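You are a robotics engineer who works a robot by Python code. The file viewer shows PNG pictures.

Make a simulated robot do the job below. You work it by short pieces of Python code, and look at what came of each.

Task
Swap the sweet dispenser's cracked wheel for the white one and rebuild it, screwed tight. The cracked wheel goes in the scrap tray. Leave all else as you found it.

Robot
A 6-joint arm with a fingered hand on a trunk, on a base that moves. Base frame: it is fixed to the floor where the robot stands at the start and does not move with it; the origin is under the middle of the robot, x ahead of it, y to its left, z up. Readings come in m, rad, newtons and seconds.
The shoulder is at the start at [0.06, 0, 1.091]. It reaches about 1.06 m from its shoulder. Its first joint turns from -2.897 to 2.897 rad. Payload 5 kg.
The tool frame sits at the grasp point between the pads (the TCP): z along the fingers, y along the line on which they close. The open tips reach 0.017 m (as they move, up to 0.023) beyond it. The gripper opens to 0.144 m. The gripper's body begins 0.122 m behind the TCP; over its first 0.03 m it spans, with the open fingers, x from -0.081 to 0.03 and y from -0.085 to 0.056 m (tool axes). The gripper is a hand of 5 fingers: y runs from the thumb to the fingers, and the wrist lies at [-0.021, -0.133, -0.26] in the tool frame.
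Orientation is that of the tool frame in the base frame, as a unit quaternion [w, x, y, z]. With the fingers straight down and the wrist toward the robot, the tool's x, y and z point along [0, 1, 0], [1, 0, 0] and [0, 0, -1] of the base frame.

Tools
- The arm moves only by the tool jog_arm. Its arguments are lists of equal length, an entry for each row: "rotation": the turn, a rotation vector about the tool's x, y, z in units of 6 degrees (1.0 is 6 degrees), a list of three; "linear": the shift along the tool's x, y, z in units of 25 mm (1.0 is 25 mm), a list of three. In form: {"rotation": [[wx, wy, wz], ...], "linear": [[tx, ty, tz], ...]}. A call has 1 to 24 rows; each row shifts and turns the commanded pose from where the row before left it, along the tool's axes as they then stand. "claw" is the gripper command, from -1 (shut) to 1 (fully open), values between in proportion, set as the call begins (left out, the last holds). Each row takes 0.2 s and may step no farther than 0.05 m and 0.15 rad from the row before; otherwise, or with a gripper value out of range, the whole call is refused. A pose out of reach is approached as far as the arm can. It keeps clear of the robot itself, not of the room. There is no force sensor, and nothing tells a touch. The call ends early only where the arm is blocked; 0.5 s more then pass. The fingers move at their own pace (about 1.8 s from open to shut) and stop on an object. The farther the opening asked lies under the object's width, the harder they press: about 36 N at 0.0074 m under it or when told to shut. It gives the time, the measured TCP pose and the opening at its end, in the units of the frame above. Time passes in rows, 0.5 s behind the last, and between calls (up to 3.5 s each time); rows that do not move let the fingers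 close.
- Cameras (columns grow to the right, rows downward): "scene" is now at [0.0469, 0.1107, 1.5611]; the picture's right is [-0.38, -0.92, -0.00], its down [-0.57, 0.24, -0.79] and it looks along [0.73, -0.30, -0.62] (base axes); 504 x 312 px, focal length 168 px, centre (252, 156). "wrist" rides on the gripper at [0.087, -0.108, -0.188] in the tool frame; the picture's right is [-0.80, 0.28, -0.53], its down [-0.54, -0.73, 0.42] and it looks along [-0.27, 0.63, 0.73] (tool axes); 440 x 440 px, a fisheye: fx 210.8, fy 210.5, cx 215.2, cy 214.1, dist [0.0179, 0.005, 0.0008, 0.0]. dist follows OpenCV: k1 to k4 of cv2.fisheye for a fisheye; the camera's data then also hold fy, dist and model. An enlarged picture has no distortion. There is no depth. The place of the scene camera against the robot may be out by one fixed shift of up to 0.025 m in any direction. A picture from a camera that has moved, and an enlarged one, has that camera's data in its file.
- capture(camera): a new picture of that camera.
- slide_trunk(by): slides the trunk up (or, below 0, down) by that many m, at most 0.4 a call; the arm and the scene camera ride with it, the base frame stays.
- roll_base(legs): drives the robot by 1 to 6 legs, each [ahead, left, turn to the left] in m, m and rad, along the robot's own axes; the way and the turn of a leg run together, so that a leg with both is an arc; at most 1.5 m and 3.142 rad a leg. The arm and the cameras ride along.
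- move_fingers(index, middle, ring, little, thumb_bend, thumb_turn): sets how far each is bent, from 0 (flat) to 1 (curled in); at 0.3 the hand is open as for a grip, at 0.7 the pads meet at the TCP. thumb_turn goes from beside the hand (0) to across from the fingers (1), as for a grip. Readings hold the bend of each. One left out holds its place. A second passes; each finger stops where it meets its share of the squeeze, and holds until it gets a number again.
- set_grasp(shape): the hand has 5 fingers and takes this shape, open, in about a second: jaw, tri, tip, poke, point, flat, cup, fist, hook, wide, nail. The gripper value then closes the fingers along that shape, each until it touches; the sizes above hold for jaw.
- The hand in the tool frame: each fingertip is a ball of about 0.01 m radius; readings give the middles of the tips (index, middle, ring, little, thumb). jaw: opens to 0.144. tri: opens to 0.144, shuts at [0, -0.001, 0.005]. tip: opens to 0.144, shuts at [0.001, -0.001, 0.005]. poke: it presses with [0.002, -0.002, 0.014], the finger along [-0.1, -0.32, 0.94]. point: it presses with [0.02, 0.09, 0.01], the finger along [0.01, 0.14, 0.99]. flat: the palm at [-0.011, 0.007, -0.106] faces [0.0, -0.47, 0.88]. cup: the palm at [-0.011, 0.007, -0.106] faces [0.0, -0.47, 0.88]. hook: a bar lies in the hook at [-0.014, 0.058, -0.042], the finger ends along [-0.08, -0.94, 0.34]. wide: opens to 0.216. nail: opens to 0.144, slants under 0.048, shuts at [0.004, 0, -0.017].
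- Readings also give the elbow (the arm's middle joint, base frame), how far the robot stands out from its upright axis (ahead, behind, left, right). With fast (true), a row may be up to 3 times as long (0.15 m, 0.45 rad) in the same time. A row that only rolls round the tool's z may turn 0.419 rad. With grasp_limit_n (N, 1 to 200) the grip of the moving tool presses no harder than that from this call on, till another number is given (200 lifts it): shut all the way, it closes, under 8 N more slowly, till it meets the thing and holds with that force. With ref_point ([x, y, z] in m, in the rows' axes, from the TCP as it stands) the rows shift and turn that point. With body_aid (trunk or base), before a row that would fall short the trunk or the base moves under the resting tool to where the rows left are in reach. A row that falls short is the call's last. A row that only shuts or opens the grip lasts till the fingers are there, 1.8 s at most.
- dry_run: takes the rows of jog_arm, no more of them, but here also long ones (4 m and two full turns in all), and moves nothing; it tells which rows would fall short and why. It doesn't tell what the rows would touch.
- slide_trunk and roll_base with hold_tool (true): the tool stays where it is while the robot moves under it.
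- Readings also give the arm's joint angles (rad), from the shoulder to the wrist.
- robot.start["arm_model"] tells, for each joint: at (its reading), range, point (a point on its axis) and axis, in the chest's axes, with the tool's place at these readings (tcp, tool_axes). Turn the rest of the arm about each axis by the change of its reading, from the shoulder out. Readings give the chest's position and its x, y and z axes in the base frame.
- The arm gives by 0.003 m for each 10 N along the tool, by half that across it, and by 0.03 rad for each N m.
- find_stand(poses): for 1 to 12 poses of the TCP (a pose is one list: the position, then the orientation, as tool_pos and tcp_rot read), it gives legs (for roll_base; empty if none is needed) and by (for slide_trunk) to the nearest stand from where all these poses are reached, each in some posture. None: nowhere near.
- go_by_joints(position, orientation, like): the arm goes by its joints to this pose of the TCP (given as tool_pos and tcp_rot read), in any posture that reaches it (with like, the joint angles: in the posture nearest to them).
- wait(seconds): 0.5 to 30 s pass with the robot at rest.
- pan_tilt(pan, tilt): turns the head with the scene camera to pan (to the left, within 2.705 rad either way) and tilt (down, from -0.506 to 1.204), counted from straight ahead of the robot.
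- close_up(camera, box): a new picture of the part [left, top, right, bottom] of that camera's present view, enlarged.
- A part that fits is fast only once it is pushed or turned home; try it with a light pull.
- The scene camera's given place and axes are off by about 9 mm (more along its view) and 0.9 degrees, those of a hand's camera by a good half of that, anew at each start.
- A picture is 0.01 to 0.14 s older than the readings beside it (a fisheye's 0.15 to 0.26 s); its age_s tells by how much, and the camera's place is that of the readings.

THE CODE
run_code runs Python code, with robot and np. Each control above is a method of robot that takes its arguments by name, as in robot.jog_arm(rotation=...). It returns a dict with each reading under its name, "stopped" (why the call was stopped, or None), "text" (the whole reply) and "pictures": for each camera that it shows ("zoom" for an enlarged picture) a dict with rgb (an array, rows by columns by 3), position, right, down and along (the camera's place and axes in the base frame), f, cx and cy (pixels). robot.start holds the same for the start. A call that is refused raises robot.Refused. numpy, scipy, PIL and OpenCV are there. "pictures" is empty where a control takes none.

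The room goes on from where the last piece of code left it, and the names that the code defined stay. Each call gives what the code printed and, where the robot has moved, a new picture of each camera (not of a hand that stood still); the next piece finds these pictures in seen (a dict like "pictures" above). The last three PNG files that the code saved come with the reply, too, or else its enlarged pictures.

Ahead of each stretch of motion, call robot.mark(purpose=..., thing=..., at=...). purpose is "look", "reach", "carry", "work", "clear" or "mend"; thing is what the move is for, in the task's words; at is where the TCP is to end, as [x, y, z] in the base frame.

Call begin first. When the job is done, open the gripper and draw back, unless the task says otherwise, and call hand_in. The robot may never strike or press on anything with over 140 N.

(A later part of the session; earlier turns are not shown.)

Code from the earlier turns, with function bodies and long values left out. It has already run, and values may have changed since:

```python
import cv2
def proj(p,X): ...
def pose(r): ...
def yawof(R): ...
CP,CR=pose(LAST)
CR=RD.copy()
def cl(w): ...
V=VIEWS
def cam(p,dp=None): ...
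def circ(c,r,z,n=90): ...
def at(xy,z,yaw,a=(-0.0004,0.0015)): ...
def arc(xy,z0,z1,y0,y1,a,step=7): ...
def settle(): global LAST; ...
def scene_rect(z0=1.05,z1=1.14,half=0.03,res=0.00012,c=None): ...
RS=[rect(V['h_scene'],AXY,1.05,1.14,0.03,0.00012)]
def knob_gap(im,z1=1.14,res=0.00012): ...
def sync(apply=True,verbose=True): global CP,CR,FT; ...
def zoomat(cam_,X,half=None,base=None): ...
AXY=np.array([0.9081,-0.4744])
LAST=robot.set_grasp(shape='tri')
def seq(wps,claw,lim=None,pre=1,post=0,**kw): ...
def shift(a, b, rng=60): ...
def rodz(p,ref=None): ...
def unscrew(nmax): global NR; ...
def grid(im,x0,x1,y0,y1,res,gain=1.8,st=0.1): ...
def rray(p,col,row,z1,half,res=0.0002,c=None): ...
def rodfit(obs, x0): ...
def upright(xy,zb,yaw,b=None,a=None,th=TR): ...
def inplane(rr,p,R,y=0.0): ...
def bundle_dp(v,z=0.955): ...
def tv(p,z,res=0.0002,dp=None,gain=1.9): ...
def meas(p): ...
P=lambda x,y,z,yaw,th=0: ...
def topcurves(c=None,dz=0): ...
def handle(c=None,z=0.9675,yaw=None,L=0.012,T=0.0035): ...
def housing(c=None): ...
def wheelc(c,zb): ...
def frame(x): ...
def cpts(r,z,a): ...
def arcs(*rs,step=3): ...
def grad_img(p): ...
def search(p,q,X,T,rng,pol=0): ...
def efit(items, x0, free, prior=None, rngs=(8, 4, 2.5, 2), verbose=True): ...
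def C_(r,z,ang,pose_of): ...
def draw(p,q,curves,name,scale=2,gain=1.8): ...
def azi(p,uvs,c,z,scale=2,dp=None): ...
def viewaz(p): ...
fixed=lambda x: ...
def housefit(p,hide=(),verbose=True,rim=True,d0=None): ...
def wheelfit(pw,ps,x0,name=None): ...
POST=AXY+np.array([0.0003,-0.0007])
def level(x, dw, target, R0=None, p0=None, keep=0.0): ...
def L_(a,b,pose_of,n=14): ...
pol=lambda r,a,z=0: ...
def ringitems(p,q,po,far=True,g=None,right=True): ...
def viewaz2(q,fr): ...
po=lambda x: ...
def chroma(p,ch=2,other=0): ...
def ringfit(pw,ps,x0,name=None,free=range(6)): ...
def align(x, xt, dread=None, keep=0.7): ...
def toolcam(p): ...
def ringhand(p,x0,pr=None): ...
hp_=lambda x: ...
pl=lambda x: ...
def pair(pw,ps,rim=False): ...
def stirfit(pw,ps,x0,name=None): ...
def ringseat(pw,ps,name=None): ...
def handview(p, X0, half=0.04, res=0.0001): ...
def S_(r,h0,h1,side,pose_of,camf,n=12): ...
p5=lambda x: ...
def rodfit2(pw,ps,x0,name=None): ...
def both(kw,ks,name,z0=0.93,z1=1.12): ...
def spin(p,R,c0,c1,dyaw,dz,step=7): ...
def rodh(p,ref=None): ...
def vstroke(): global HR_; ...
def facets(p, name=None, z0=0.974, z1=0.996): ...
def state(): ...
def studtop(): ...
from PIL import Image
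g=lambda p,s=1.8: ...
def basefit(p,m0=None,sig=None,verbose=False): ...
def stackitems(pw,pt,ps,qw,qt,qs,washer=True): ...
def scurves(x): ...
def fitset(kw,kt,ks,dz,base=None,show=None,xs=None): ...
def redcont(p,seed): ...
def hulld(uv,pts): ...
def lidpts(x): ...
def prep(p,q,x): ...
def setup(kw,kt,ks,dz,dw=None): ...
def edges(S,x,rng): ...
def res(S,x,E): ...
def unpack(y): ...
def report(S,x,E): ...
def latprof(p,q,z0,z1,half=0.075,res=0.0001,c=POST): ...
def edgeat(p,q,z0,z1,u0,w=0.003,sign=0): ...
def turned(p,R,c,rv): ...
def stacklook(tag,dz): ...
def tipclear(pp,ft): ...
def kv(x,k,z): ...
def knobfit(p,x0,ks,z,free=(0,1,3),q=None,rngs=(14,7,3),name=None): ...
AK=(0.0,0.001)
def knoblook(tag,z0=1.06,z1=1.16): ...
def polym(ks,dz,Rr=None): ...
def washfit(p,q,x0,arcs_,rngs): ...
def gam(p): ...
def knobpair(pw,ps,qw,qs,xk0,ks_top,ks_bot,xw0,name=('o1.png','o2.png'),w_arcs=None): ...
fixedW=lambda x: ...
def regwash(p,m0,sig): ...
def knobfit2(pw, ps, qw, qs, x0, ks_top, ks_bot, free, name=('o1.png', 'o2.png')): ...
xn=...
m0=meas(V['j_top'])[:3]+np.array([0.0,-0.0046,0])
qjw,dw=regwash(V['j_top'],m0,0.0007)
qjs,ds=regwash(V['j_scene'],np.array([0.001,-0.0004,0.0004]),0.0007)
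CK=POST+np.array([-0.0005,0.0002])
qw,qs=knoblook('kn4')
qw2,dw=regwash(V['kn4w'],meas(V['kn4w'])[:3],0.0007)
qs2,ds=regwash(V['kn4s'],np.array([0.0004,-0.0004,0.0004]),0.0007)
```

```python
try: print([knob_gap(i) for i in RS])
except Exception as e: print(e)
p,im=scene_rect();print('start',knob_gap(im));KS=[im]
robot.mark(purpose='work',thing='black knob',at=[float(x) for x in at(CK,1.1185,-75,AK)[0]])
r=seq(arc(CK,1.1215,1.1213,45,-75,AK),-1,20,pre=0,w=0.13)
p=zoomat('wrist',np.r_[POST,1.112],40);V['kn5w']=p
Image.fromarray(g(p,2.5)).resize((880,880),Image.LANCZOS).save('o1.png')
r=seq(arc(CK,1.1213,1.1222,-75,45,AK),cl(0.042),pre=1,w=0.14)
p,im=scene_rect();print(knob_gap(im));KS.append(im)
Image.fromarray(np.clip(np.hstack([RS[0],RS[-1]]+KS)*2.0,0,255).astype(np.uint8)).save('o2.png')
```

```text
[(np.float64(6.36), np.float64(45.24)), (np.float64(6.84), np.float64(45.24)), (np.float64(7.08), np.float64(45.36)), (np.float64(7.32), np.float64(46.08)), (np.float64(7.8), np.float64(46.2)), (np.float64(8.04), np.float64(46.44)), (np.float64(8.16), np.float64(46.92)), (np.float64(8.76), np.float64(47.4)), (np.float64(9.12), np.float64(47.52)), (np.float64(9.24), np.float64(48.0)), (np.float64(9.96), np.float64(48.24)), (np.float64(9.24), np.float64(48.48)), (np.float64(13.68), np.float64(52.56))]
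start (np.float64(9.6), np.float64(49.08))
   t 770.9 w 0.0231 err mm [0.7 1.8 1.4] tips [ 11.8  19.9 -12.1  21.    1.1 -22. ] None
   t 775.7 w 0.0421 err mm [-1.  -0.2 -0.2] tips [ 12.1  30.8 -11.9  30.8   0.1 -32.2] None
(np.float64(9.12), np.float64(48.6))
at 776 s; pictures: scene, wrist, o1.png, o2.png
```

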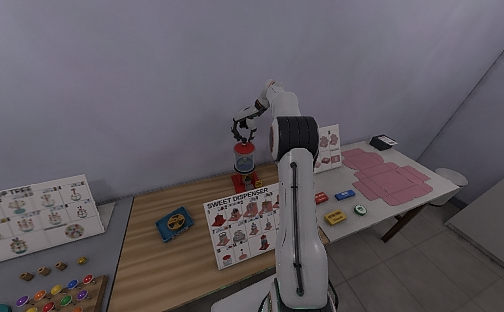

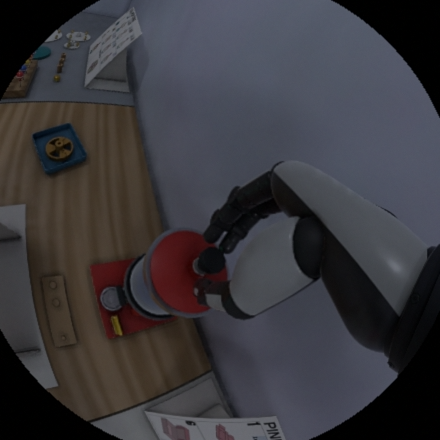

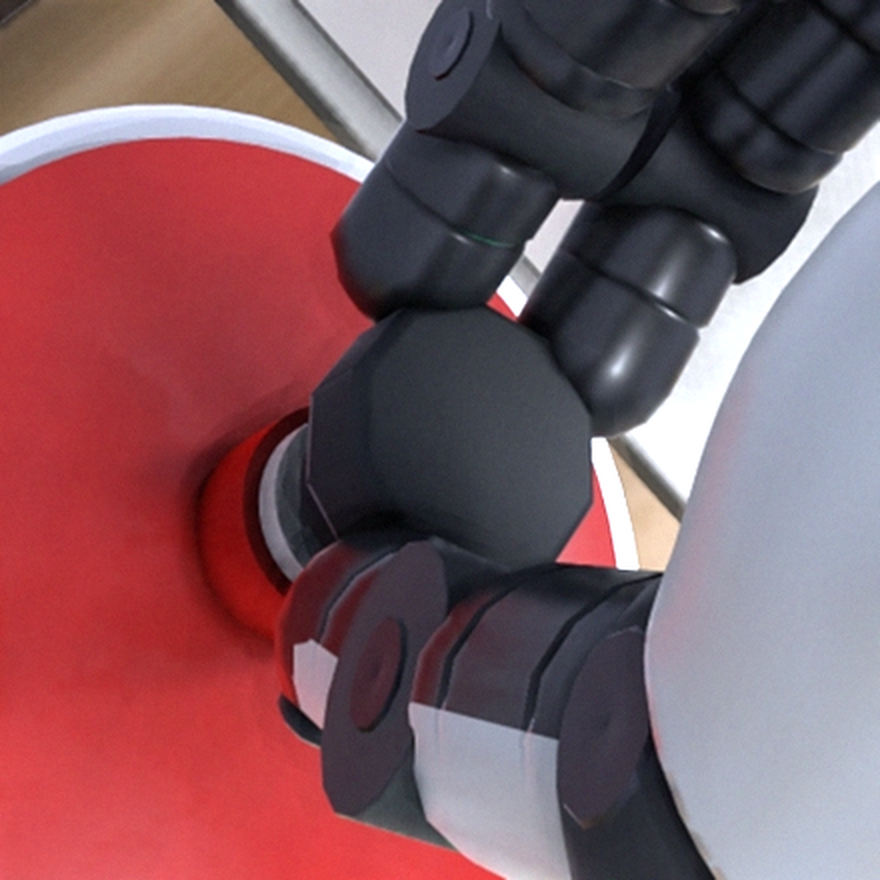

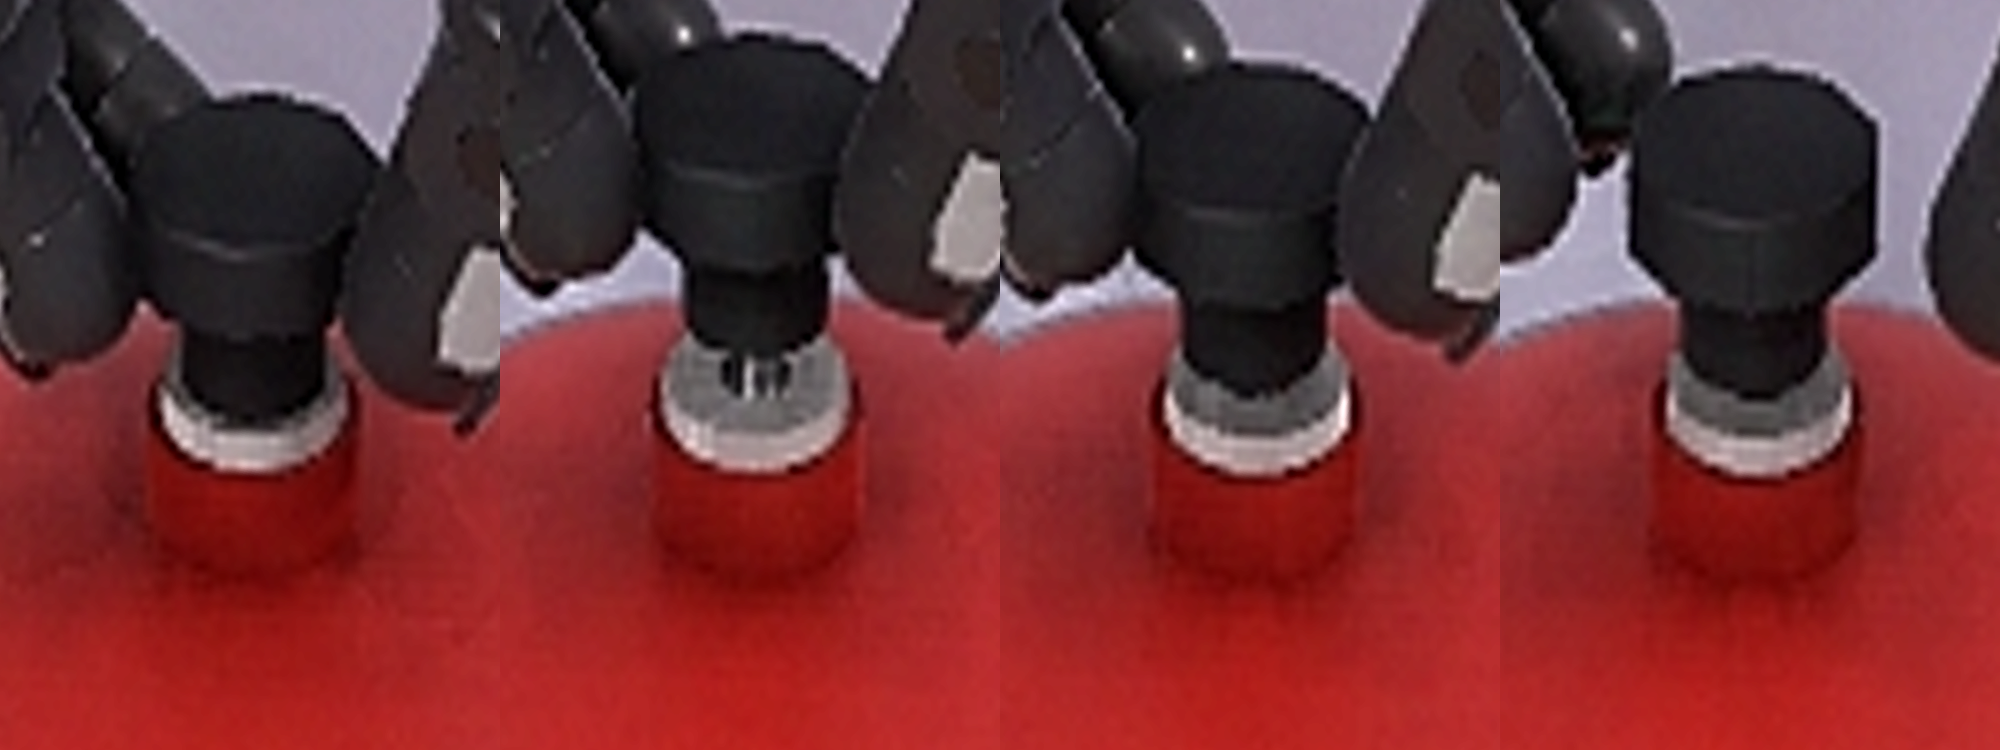

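```python
def knobang(name=None):
    p=zoomat('wrist',np.r_[POST,1.112],36);qw,dw=regwash(p,meas(p)[:3],0.001)
    best=None
    G=gam(p)
    for a0 in np.arange(0,36,9):
        x0=np.r_[POST+[0.0005,0.0004],KZ,np.radians(90+a0),0.0248,0.01]
        it=[(G,lambda x:qw,polym([4,5,6,7,8],-0.0007),0,1),(G,lambda x:qw,polym([0,1,2],-0.01),0,0.7)]
        x=efit(it,x0,[0,1,3],rngs=(9,4,2.5),verbose=False)
        sc=0
        for pp_,cf,mf,pol,w in it:
            uv,n,ok=search(pp_,qw,*mf(x),2.5,0);d=((proj(qw,mf(x)[0])-uv)*n).sum(1);sc+=(ok&(np.abs(d)<0.7)).sum()
        if best is None or sc>best[0]: best=(sc,x)
    x=best[1]
    if name: draw(p,qw,[polym(range(10),-0.0007)(x)[0],polym(range(10),-0.01)(x)[0]],name,gain=3)
    return round(np.degrees(x[3])%36,1),best[0],p
KZ=1.1225;KH=48.6
print(knobang('o1.png')[:2])
KLOG=[]
def kscrew(lim=20,y1=-75,press=0.0005):
    global KZ,KH
    z=CP[2]
    seq(arc(CK,z,z-0.0003-press,45,y1,AK),-1,lim,pre=3,w=0.14)
    tips=FT[[0,1,4],:2].ravel().copy()
    pe=zoomat('wrist',np.r_[POST,1.112],36)
    zn=max(KZ-0.00033,1.1185)
    seq(arc(CK,z-0.0003-press,zn,y1,45,AK),cl(0.042),pre=1,w=0.14)
    p,im=scene_rect();KS.append(im);gp=knob_gap(im);KZ=zn
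    a,sc,pw=knobang();KLOG.append((gp,a,sc,tips,pe,pw,p));print('== height',gp,'angle',a,sc)
    return gp,a
for i in range(3): kscrew()
Image.fromarray(np.clip(np.hstack(KS[-4:])*2.0,0,255).astype(np.uint8)).save('o2.png')
```

```text
(np.float64(16.7), np.int64(20))
   t 780.7 w 0.0215 err mm [-0.5  2.1  1.3] tips [ 12.9  19.9 -13.   20.    1.1 -21.9] None
   t 785.4 w 0.0411 err mm [-0.4 -0.7 -0.3] tips [ 12.   30.9 -12.1  30.9  -0.  -32. ] None
== height (np.float64(9.72), np.float64(48.36)) angle 5.7 26
   t 790.3 w 0.0204 err mm [ 2.  -0.1  0.9] tips [ 14.   19.  -12.9  19.   -0.9 -23.2] None
   t 795.2 w 0.0412 err mm [-1.  -1.4  0.1] tips [ 12.1  30.8 -11.9  30.8  -0.4 -33.1] None
== height (np.float64(9.24), np.float64(48.0)) angle 30.4 20
   t 800.0 w 0.0232 err mm [1.  1.7 1.1] tips [ 11.8  21.  -13.1  21.    0.3 -21.9] None
   t 804.7 w 0.0427 err mm [ 0.7  0.5 -1.1] tips [ 12.9  31.2 -13.   30.9  -0.4 -33.1] None
== height (np.float64(9.24), np.float64(47.88)) angle 20.8 32
at 805 s; pictures: scene, wrist, o1.png, o2.png
```

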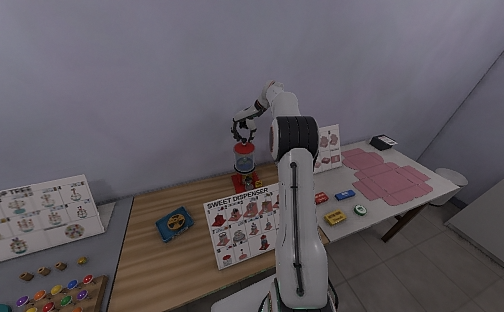

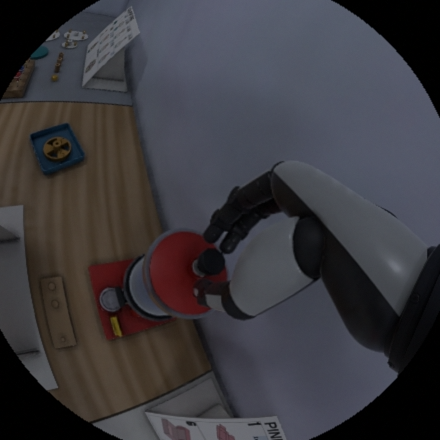

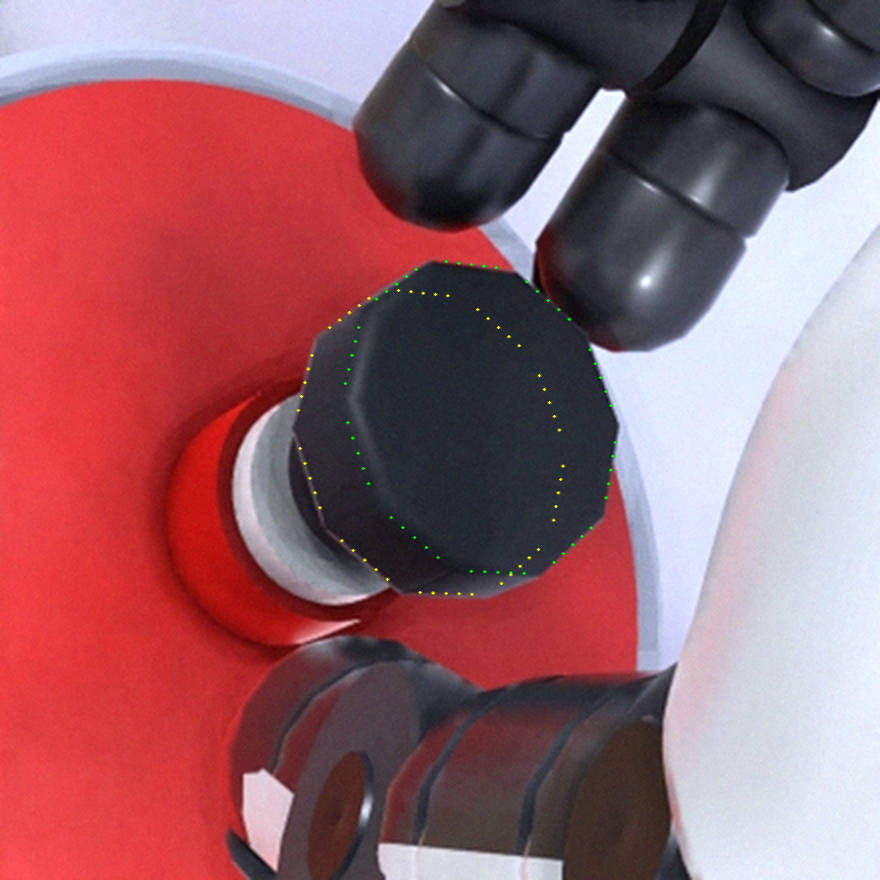

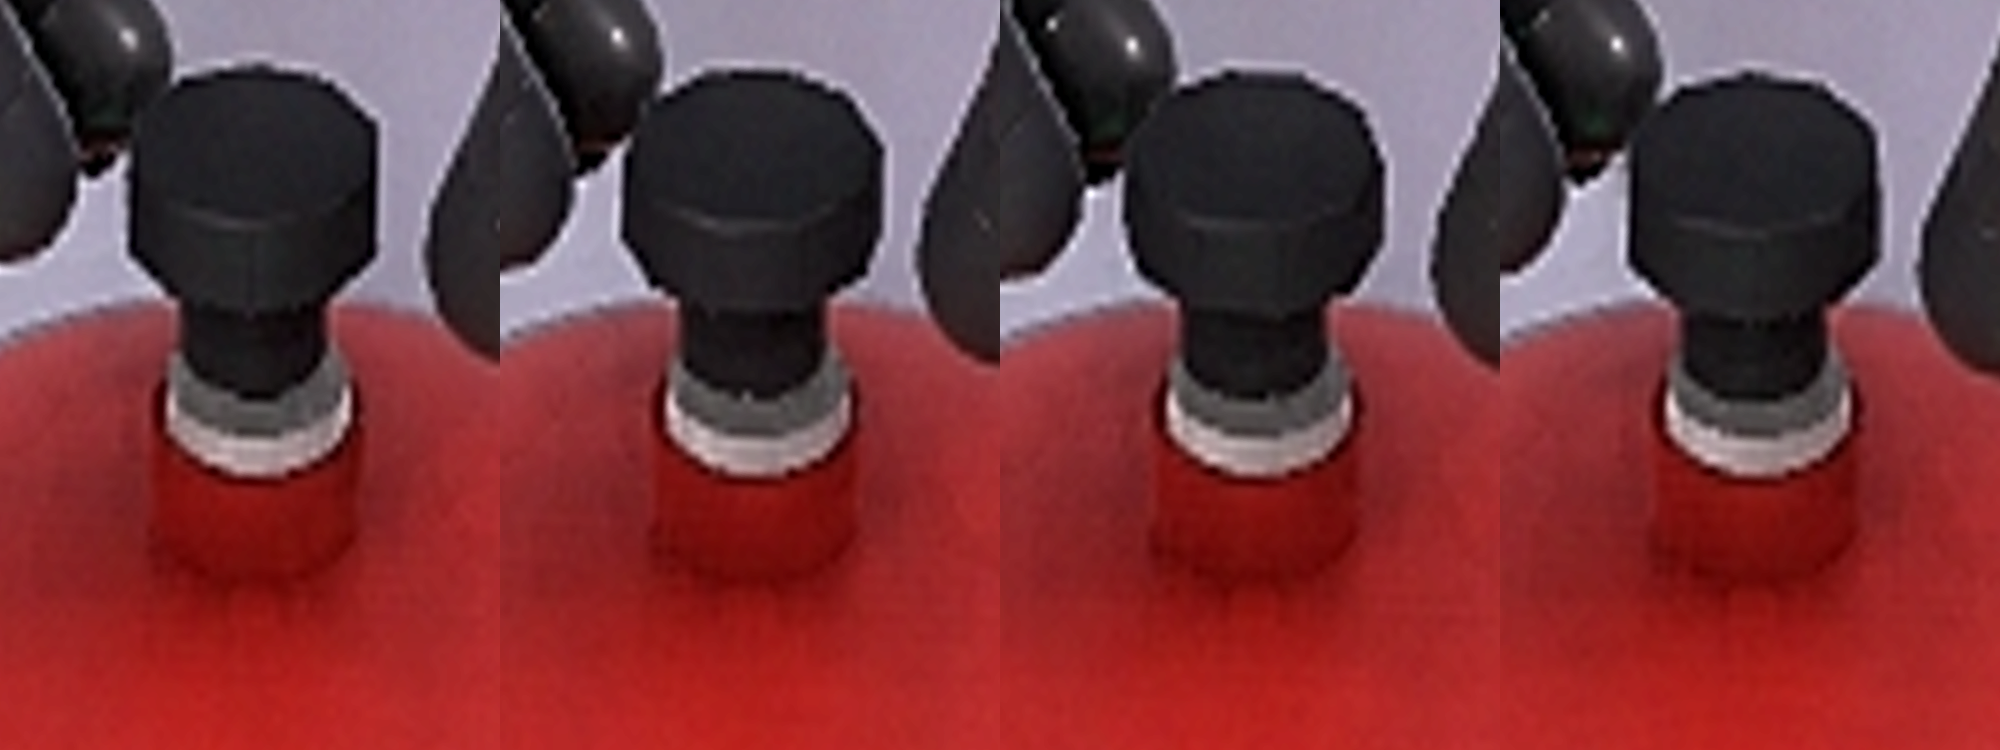

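```python
prev=KLOG[-1][1]
for i in range(6):
    gp,a=kscrew()
    d=(a-prev+11+18)%36-18;prev=a;print('   slip vs free turn %.1f'%d)
    if abs(d)>6: break
Image.fromarray(np.clip(np.hstack(KS[-3:]+[RS[0]])*2.0,0,255).astype(np.uint8)).save('o2.png')
```

```text
t 809.6 w 0.0217 err mm [-0.5  1.3  0.8] tips [ 12.9  19.9 -13.   20.    0.1 -22. ] None
   t 814.4 w 0.0417 err mm [-1.  -0.1 -0.5] tips [ 12.   30.9 -12.8  31.    0.  -33. ] None
== height (np.float64(9.0), np.float64(47.52)) angle 10.5 26
   slip vs free turn 0.7
   t 819.4 w 0.0229 err mm [ 0.1  0.9 -0.8] tips [ 12.   21.1 -12.1  20.9  -1.  -22. ] None
   t 824.1 w 0.0419 err mm [-0.8 -1.   0.3] tips [ 11.8  30.9 -12.2  30.9  -0.1 -32.1] None
== height (np.float64(8.52), np.float64(47.16)) angle 35.3 23
   slip vs free turn -0.2
   t 829.0 w 0.0239 err mm [0.  2.6 0.9] tips [ 12.9  20.9 -13.1  21.    0.1 -22. ] None
   t 833.6 w 0.0434 err mm [-0.5 -0.3 -0.2] tips [ 12.9  31.1 -13.   30.9  -0.3 -33. ] None
== height (np.float64(8.04), np.float64(46.68)) angle 28.9 33
   slip vs free turn 4.6
   t 838.8 w 0.0246 err mm [1.9 1.3 1.6] tips [ 11.8  19.8 -13.1  20.    0.  -22. ] None
   t 843.5 w 0.0425 err mm [ 0.3 -0.1 -1.5] tips [ 12.9  30.  -13.   31.   -0.4 -33. ] None
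== height (np.float64(7.92), np.float64(46.32)) angle 14.9 32
   slip vs free turn -3.0
   t 848.3 w 0.0220 err mm [0.1 2.3 1.3] tips [ 12.9  20.1 -13.   20.    0.1 -22. ] None
   t 853.0 w 0.0427 err mm [ 0.8 -0.6  0.1] tips [ 11.9  31.  -12.1  30.9  -0.3 -33. ] None
== height (np.float64(7.8), np.float64(46.2)) angle 5.7 24
   slip vs free turn 1.8
   t 857.9 w 0.0242 err mm [ 1.3  1.  -0.1] tips [ 11.8  20.1 -12.   20.1   0.2 -23. ] None
   t 862.5 w 0.0431 err mm [-0.7  1.1  1.2] tips [ 11.9  30.9 -12.2  30.9  -0.2 -32. ] None
== height (np.float64(7.2), np.float64(45.84)) angle 30.7 23
   slip vs free turn 0.0
at 863 s; pictures: scene, wrist, o2.png
```

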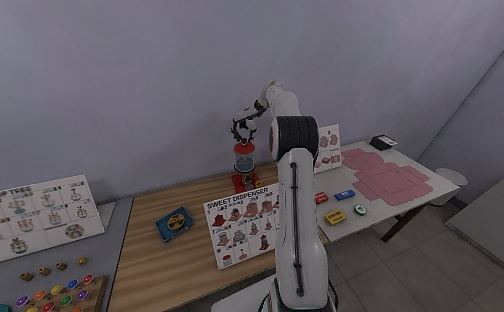

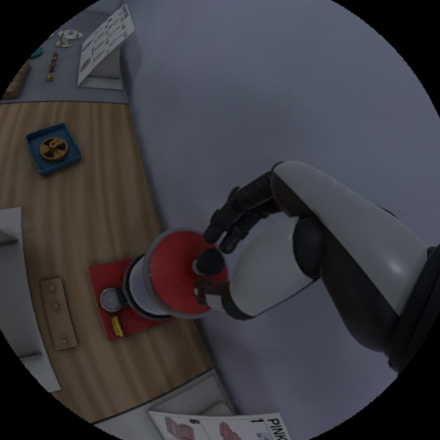

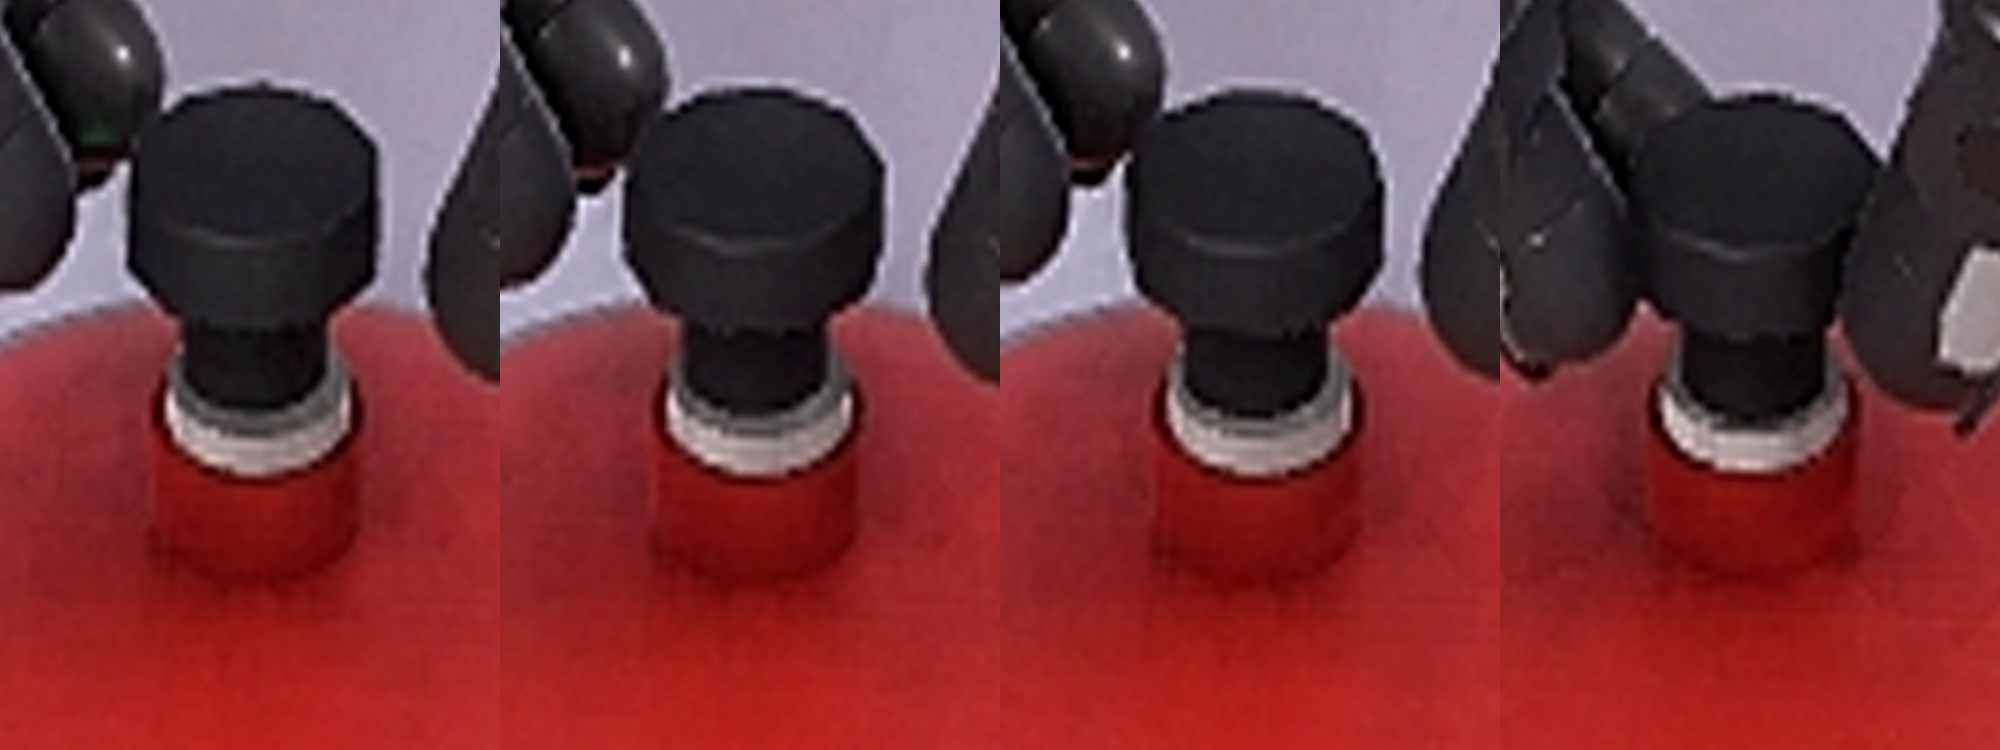

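```python
def footview():
    p=zoomat('scene',np.r_[AXY[0]-0.04,AXY[1],0.87],42)
    q=cam(p,np.array([0.0004,-0.0004,0.0004,0,0,0]))
    xs=np.arange(1.02,0.76,-0.0005);ys=np.arange(-0.36,-0.60,-0.0005)
    X=np.stack(list(np.meshgrid(xs,ys,indexing='ij'))+[np.full((len(xs),len(ys)),0.81)],-1)
    uv=proj(q,X.reshape(-1,3)).reshape(len(xs),len(ys),2)-0.5
    return cv2.remap(np.asarray(p['rgb']),uv[...,0].astype(np.float32),uv[...,1].astype(np.float32),cv2.INTER_CUBIC)
F0=footview()
def footcmp(name='o3.png'):
    F=footview();d=np.abs(F.astype(float)-F0)
    Image.fromarray(np.clip(np.hstack([F0*2.0,F*2.0,d*6]),0,255).astype(np.uint8)).save(name)
prev=KLOG[-1][1]
for i in range(2):
    gp,a=kscrew()
    d=(a-prev+11+18)%36-18;prev=a;print('   slip vs free turn %.1f'%d)
    if abs(d)>6: break
Image.fromarray(np.clip(np.hstack(KS[-3:]+[RS[0]])*2.0,0,255).astype(np.uint8)).save('o2.png');footcmp()
Image.fromarray(np.hstack([g(KLOG[-2][4],2.5),g(KLOG[-1][4],2.5),g(KLOG[-1][5],2.5)])).save('o1.png')
```

```text
t 867.7 w 0.0221 err mm [1.1 1.7 0.9] tips [ 13.2  19.1 -12.9  19.    0.  -23. ] None
   t 872.4 w 0.0430 err mm [0.3 0.6 1.3] tips [ 12.1  30.8 -11.9  30.8  -0.2 -32.9] None
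== height (np.float64(6.96), np.float64(45.36)) angle 19.7 27
   slip vs free turn 0.0
   t 877.1 w 0.0205 err mm [1.6 0.9 2. ] tips [ 13.1  19.1 -13.   20.    0.3 -21.9] None
   t 881.7 w 0.0414 err mm [ 0.2 -0.9  1. ] tips [ 12.1  32.  -11.9  30.8  -0.3 -33. ] None
== height (np.float64(6.96), np.float64(45.36)) angle 11.2 20
   slip vs free turn 2.5
at 882 s; pictures: scene, wrist, o2.png, o3.png, o1.png
```

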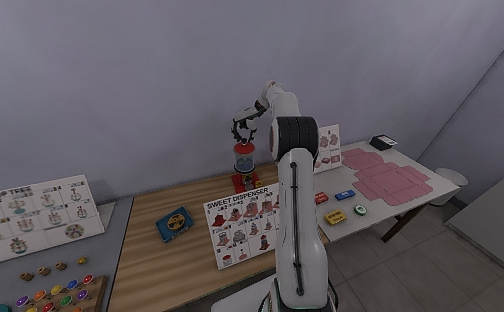

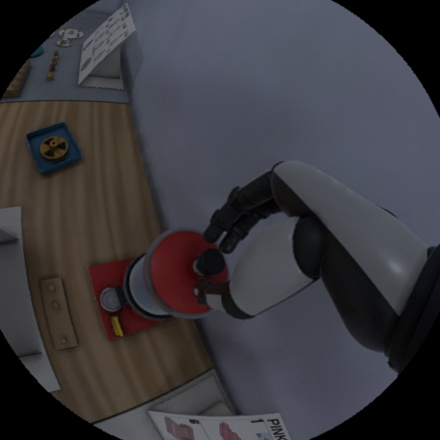

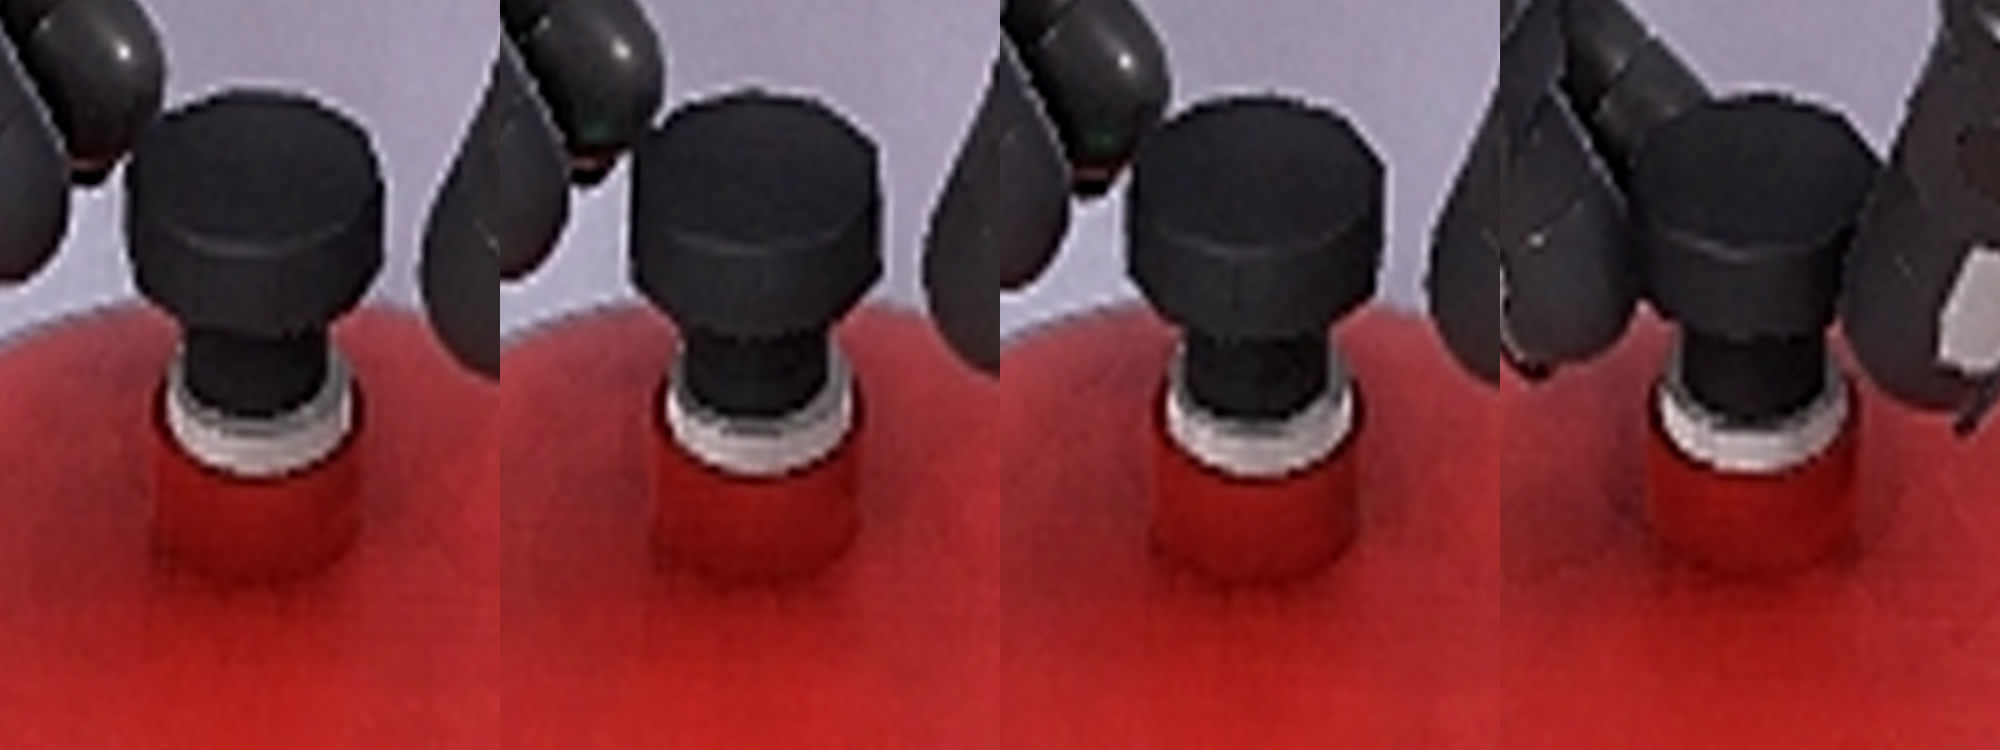

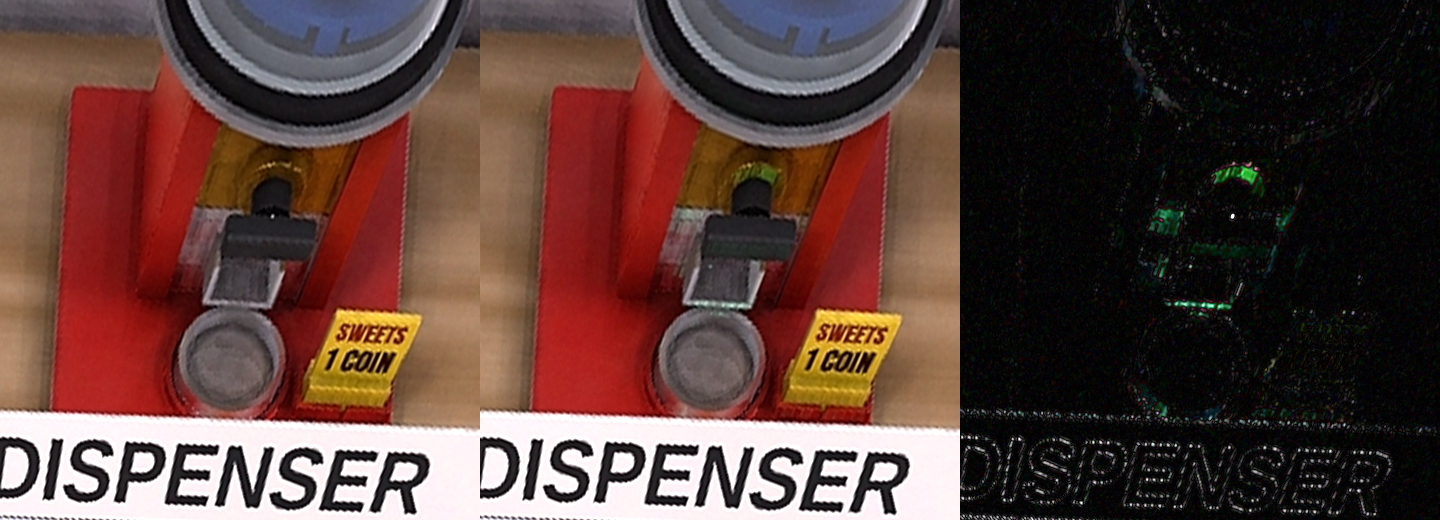

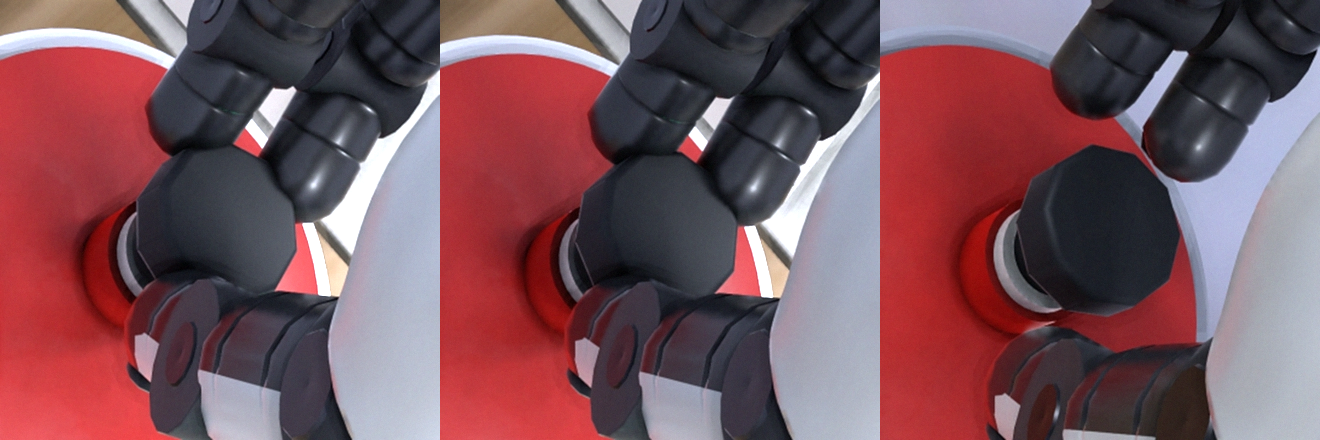

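```python
def knobang2(name=None):
    p=zoomat('wrist',np.r_[POST,1.112],36);qw=cam(p,meas(p));yw=yawof(CR)
    best=None;G=gam(p)
    for a0 in np.arange(0,36,6):
      for off in ([0,0],[0.0015,0],[-0.0015,0],[0,0.0015],[0,-0.0015]):
        x0=np.r_[POST+[0.0005,0.0008]+off,1.1188,np.radians(yw+38+a0),0.0248,0.01]
        it=[(G,lambda x:qw,polym([5,6,7,8],-0.0007),0,1),(G,lambda x:qw,polym([0,1,2],-0.01),0,0.7)]
        x=efit(it,x0,[0,1,3],rngs=(8,4,2.5),verbose=False)
        sc=0
        for pp_,cf,mf,pol,w in it:
            uv,n,ok=search(pp_,qw,*mf(x),2.5,0);d=((proj(qw,mf(x)[0])-uv)*n).sum(1);sc+=(ok&(np.abs(d)<0.9)).sum()
        if best is None or sc>best[0]: best=(sc,x)
    x=best[1]
    im=draw(p,qw,[polym(range(10),-0.0007)(x)[0],polym(range(10),-0.01)(x)[0]],name,gain=3,scale=1)
    return round(np.degrees(x[3])%36,1),round((np.degrees(x[3])-yw)%36,1),best[0],im
z=CP[2];ims=[]
r=seq(arc(CK,z,z-0.0003,45,15,AK),-1,25,pre=3,w=0.12)
a=knobang2();print('abs, in hand',a[:3],'open before: in hand',(KLOG[-1][1]-45)%36,'yaw meas %.2f'%yawof(pose(LAST)[1]));ims.append(a[3])
Image.fromarray(np.hstack(ims)).resize((880*len(ims),880)).save('o1.png');footcmp()
p,im=scene_rect();print(knob_gap(im))
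```

```text
t 884.7 w 0.0214 err mm [-0.2  0.8  0.1] tips [ 12.9  20.  -12.   19.9  -1.1 -21.9] None
abs, in hand (np.float64(19.7), np.float64(4.7), np.int64(24)) open before: in hand 2.200000000000003 yaw meas 14.95
(np.float64(6.84), np.float64(45.24))
at 885 s; pictures: scene, wrist, o1.png, o3.png
```

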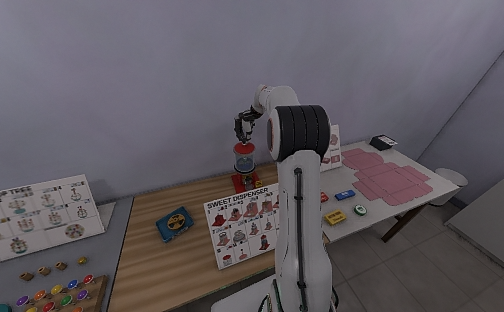

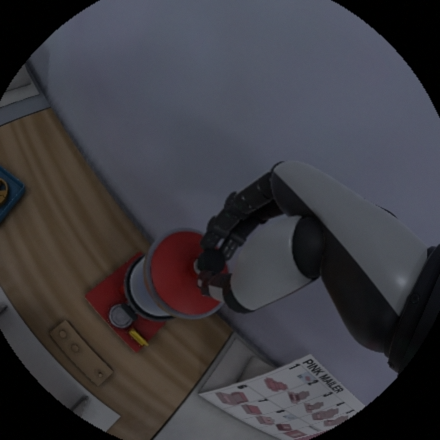

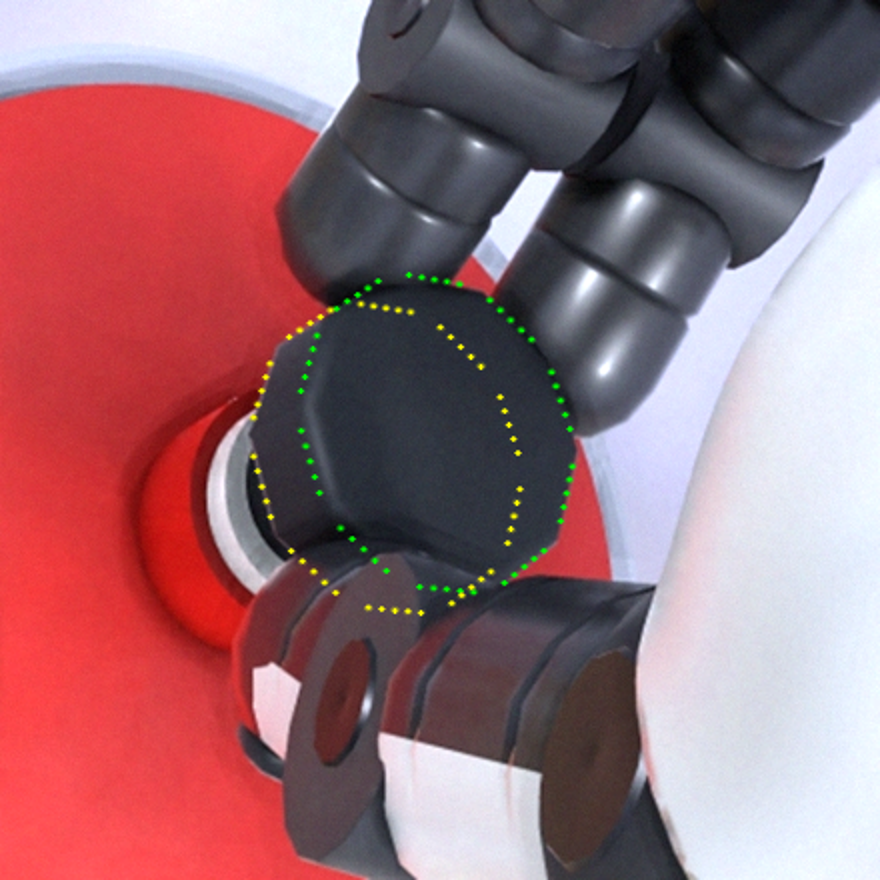

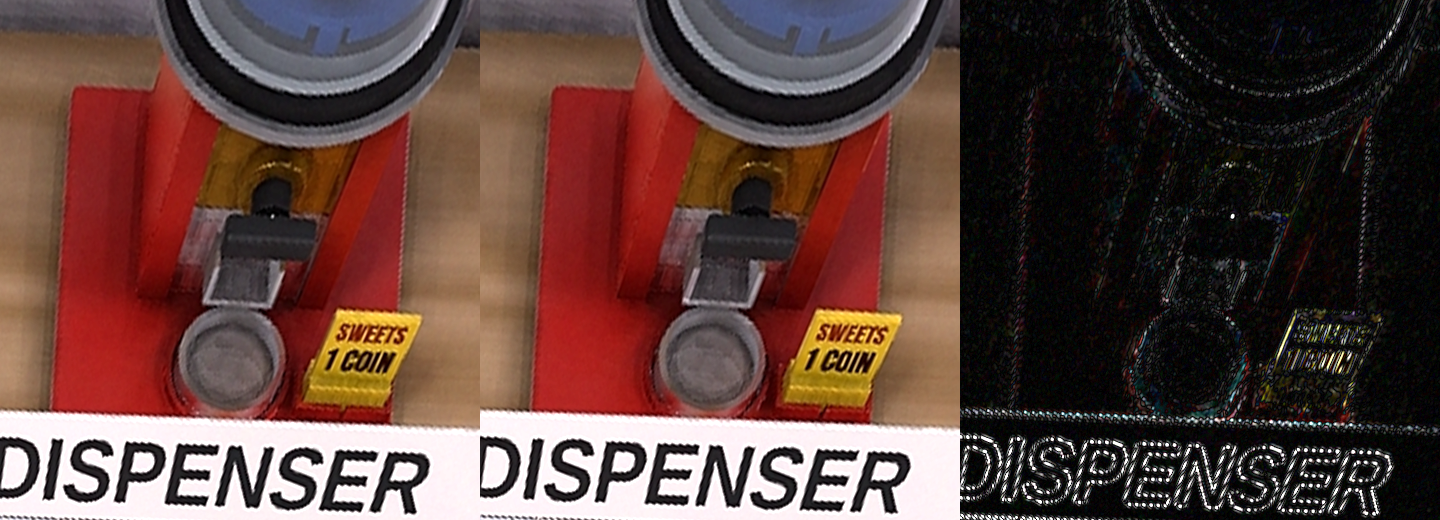

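```python
prevh=a[1];yw=15
while yw>-74:
    y1=max(yw-22.5,-75);z=CP[2]
    r=seq(arc(CK,z,z-0.00006,yw,y1,AK),-1,25,pre=0,w=0.12);yw=y1
    a=knobang2();ims.append(a[3]);d=(a[1]-prevh+18)%36-18;prevh=a[1]
    print('yaw',yw,'abs, in hand',a[:3],'lag %.1f'%d,'yaw meas %.2f'%yawof(pose(LAST)[1]))
    if abs(d)>4: break
Image.fromarray(np.hstack(ims[-4:])).save('o1.png');footcmp()
```

```text
t 885.9 w 0.0214 err mm [1.  0.8 1.2] tips [ 12.9  19.9 -12.   20.   -1.  -21.9] None
yaw -7.5 abs, in hand (np.float64(33.1), np.float64(4.6), np.int64(23)) lag -0.1 yaw meas -7.38
   t 887.3 w 0.0210 err mm [0.9 0.6 1.2] tips [ 12.9  20.  -12.3  19.9   0.1 -22. ] None
yaw -30.0 abs, in hand (np.float64(13.7), np.float64(7.7), np.int64(22)) lag 3.1 yaw meas -29.84
   t 888.7 w 0.0210 err mm [1.  0.4 1.3] tips [ 13.1  19.8 -13.   20.1  -0.1 -22.1] None
yaw -52.5 abs, in hand (np.float64(25.8), np.float64(6.3), np.int64(24)) lag -1.4 yaw meas -52.19
   t 890.1 w 0.0204 err mm [0.1 1.  1.1] tips [ 14.1  19.1 -12.   19.9  -1.  -21.9] None
yaw -75.0 abs, in hand (np.float64(3.9), np.float64(6.9), np.int64(25)) lag 0.6 yaw meas -74.60
at 890 s; pictures: scene, wrist, o1.png, o3.png
```

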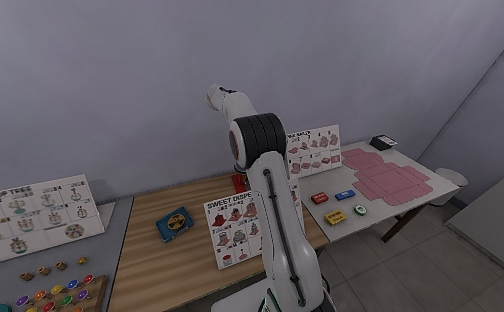

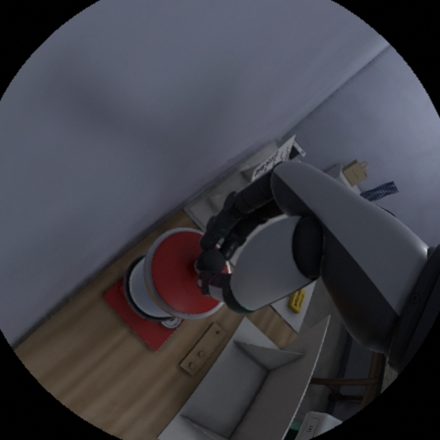

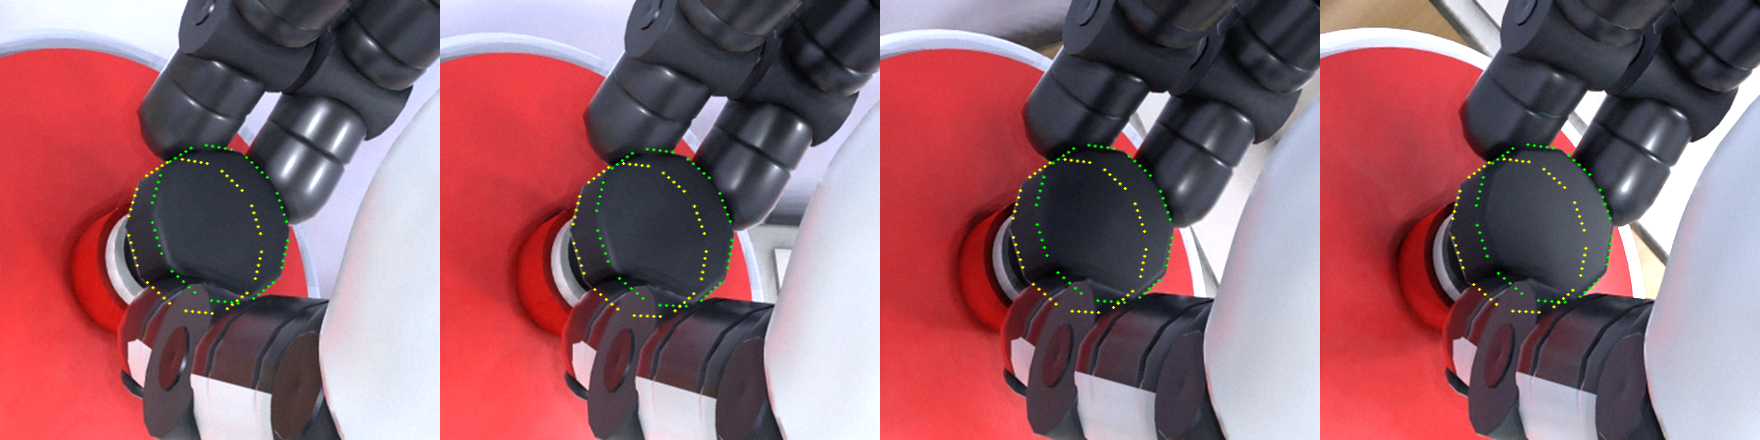

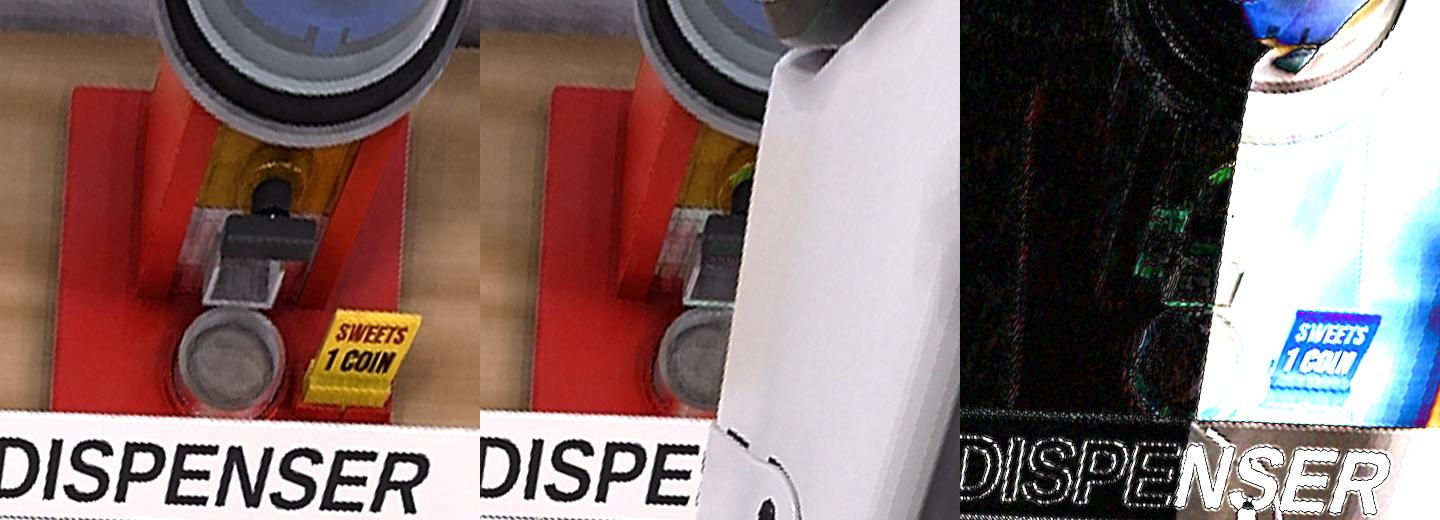

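```python
def kback():
    seq(arc(CK,CP[2],1.1185,yawof(CR),45,AK),cl(0.042),pre=1,w=0.14)
    p,im=scene_rect();KS.append(im);gp=knob_gap(im)
    a,sc,pw=knobang();KLOG.append((gp,a,sc,None,None,pw,p));print('== height',gp,'angle',a,sc);return a
def ksteps(a0,lim=25,step=30,thr=4.5):
    global ims
    prevh=(a0-45)%36;yw=45;first=True;ims=[]
    while yw>-74:
        y1=max(yw-step,-75);z=CP[2]
        r=seq(arc(CK,z,z-(0.0003 if first else 0.00008),yw,y1,AK),-1,lim,pre=3 if first else 0,w=0.12);yw=y1
        a=knobang2();ims.append(a[3]);d=(a[1]-prevh+18)%36-18;prevh=a[1]
        print('yaw',yw,'abs, in hand',a[:3],'lag %.1f'%d,'yaw meas %.2f'%yawof(pose(LAST)[1]))
        first=False
        if abs(d)>thr or abs(yawof(pose(LAST)[1])-yw)>0.8: break
    Image.fromarray(np.hstack(ims[-4:])).save('o1.png');footcmp()
a0=kback()
ksteps(a0,step=24)
```

```text
t 894.9 w 0.0432 err mm [-0.2 -1.1 -0.3] tips [ 12.1  30.8 -13.   30.9  -0.2 -32.9] None
== height (np.float64(6.96), np.float64(45.48)) angle 6.9 19
   t 897.9 w 0.0209 err mm [0.2 2.6 0.8] tips [ 12.9  17.9 -12.   21.1  -3.1 -21.9] None
yaw 21 abs, in hand (np.float64(29.8), np.float64(8.8), np.int64(22)) lag 10.9 yaw meas 21.44
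at 898 s; pictures: scene, wrist, o1.png, o3.png
```

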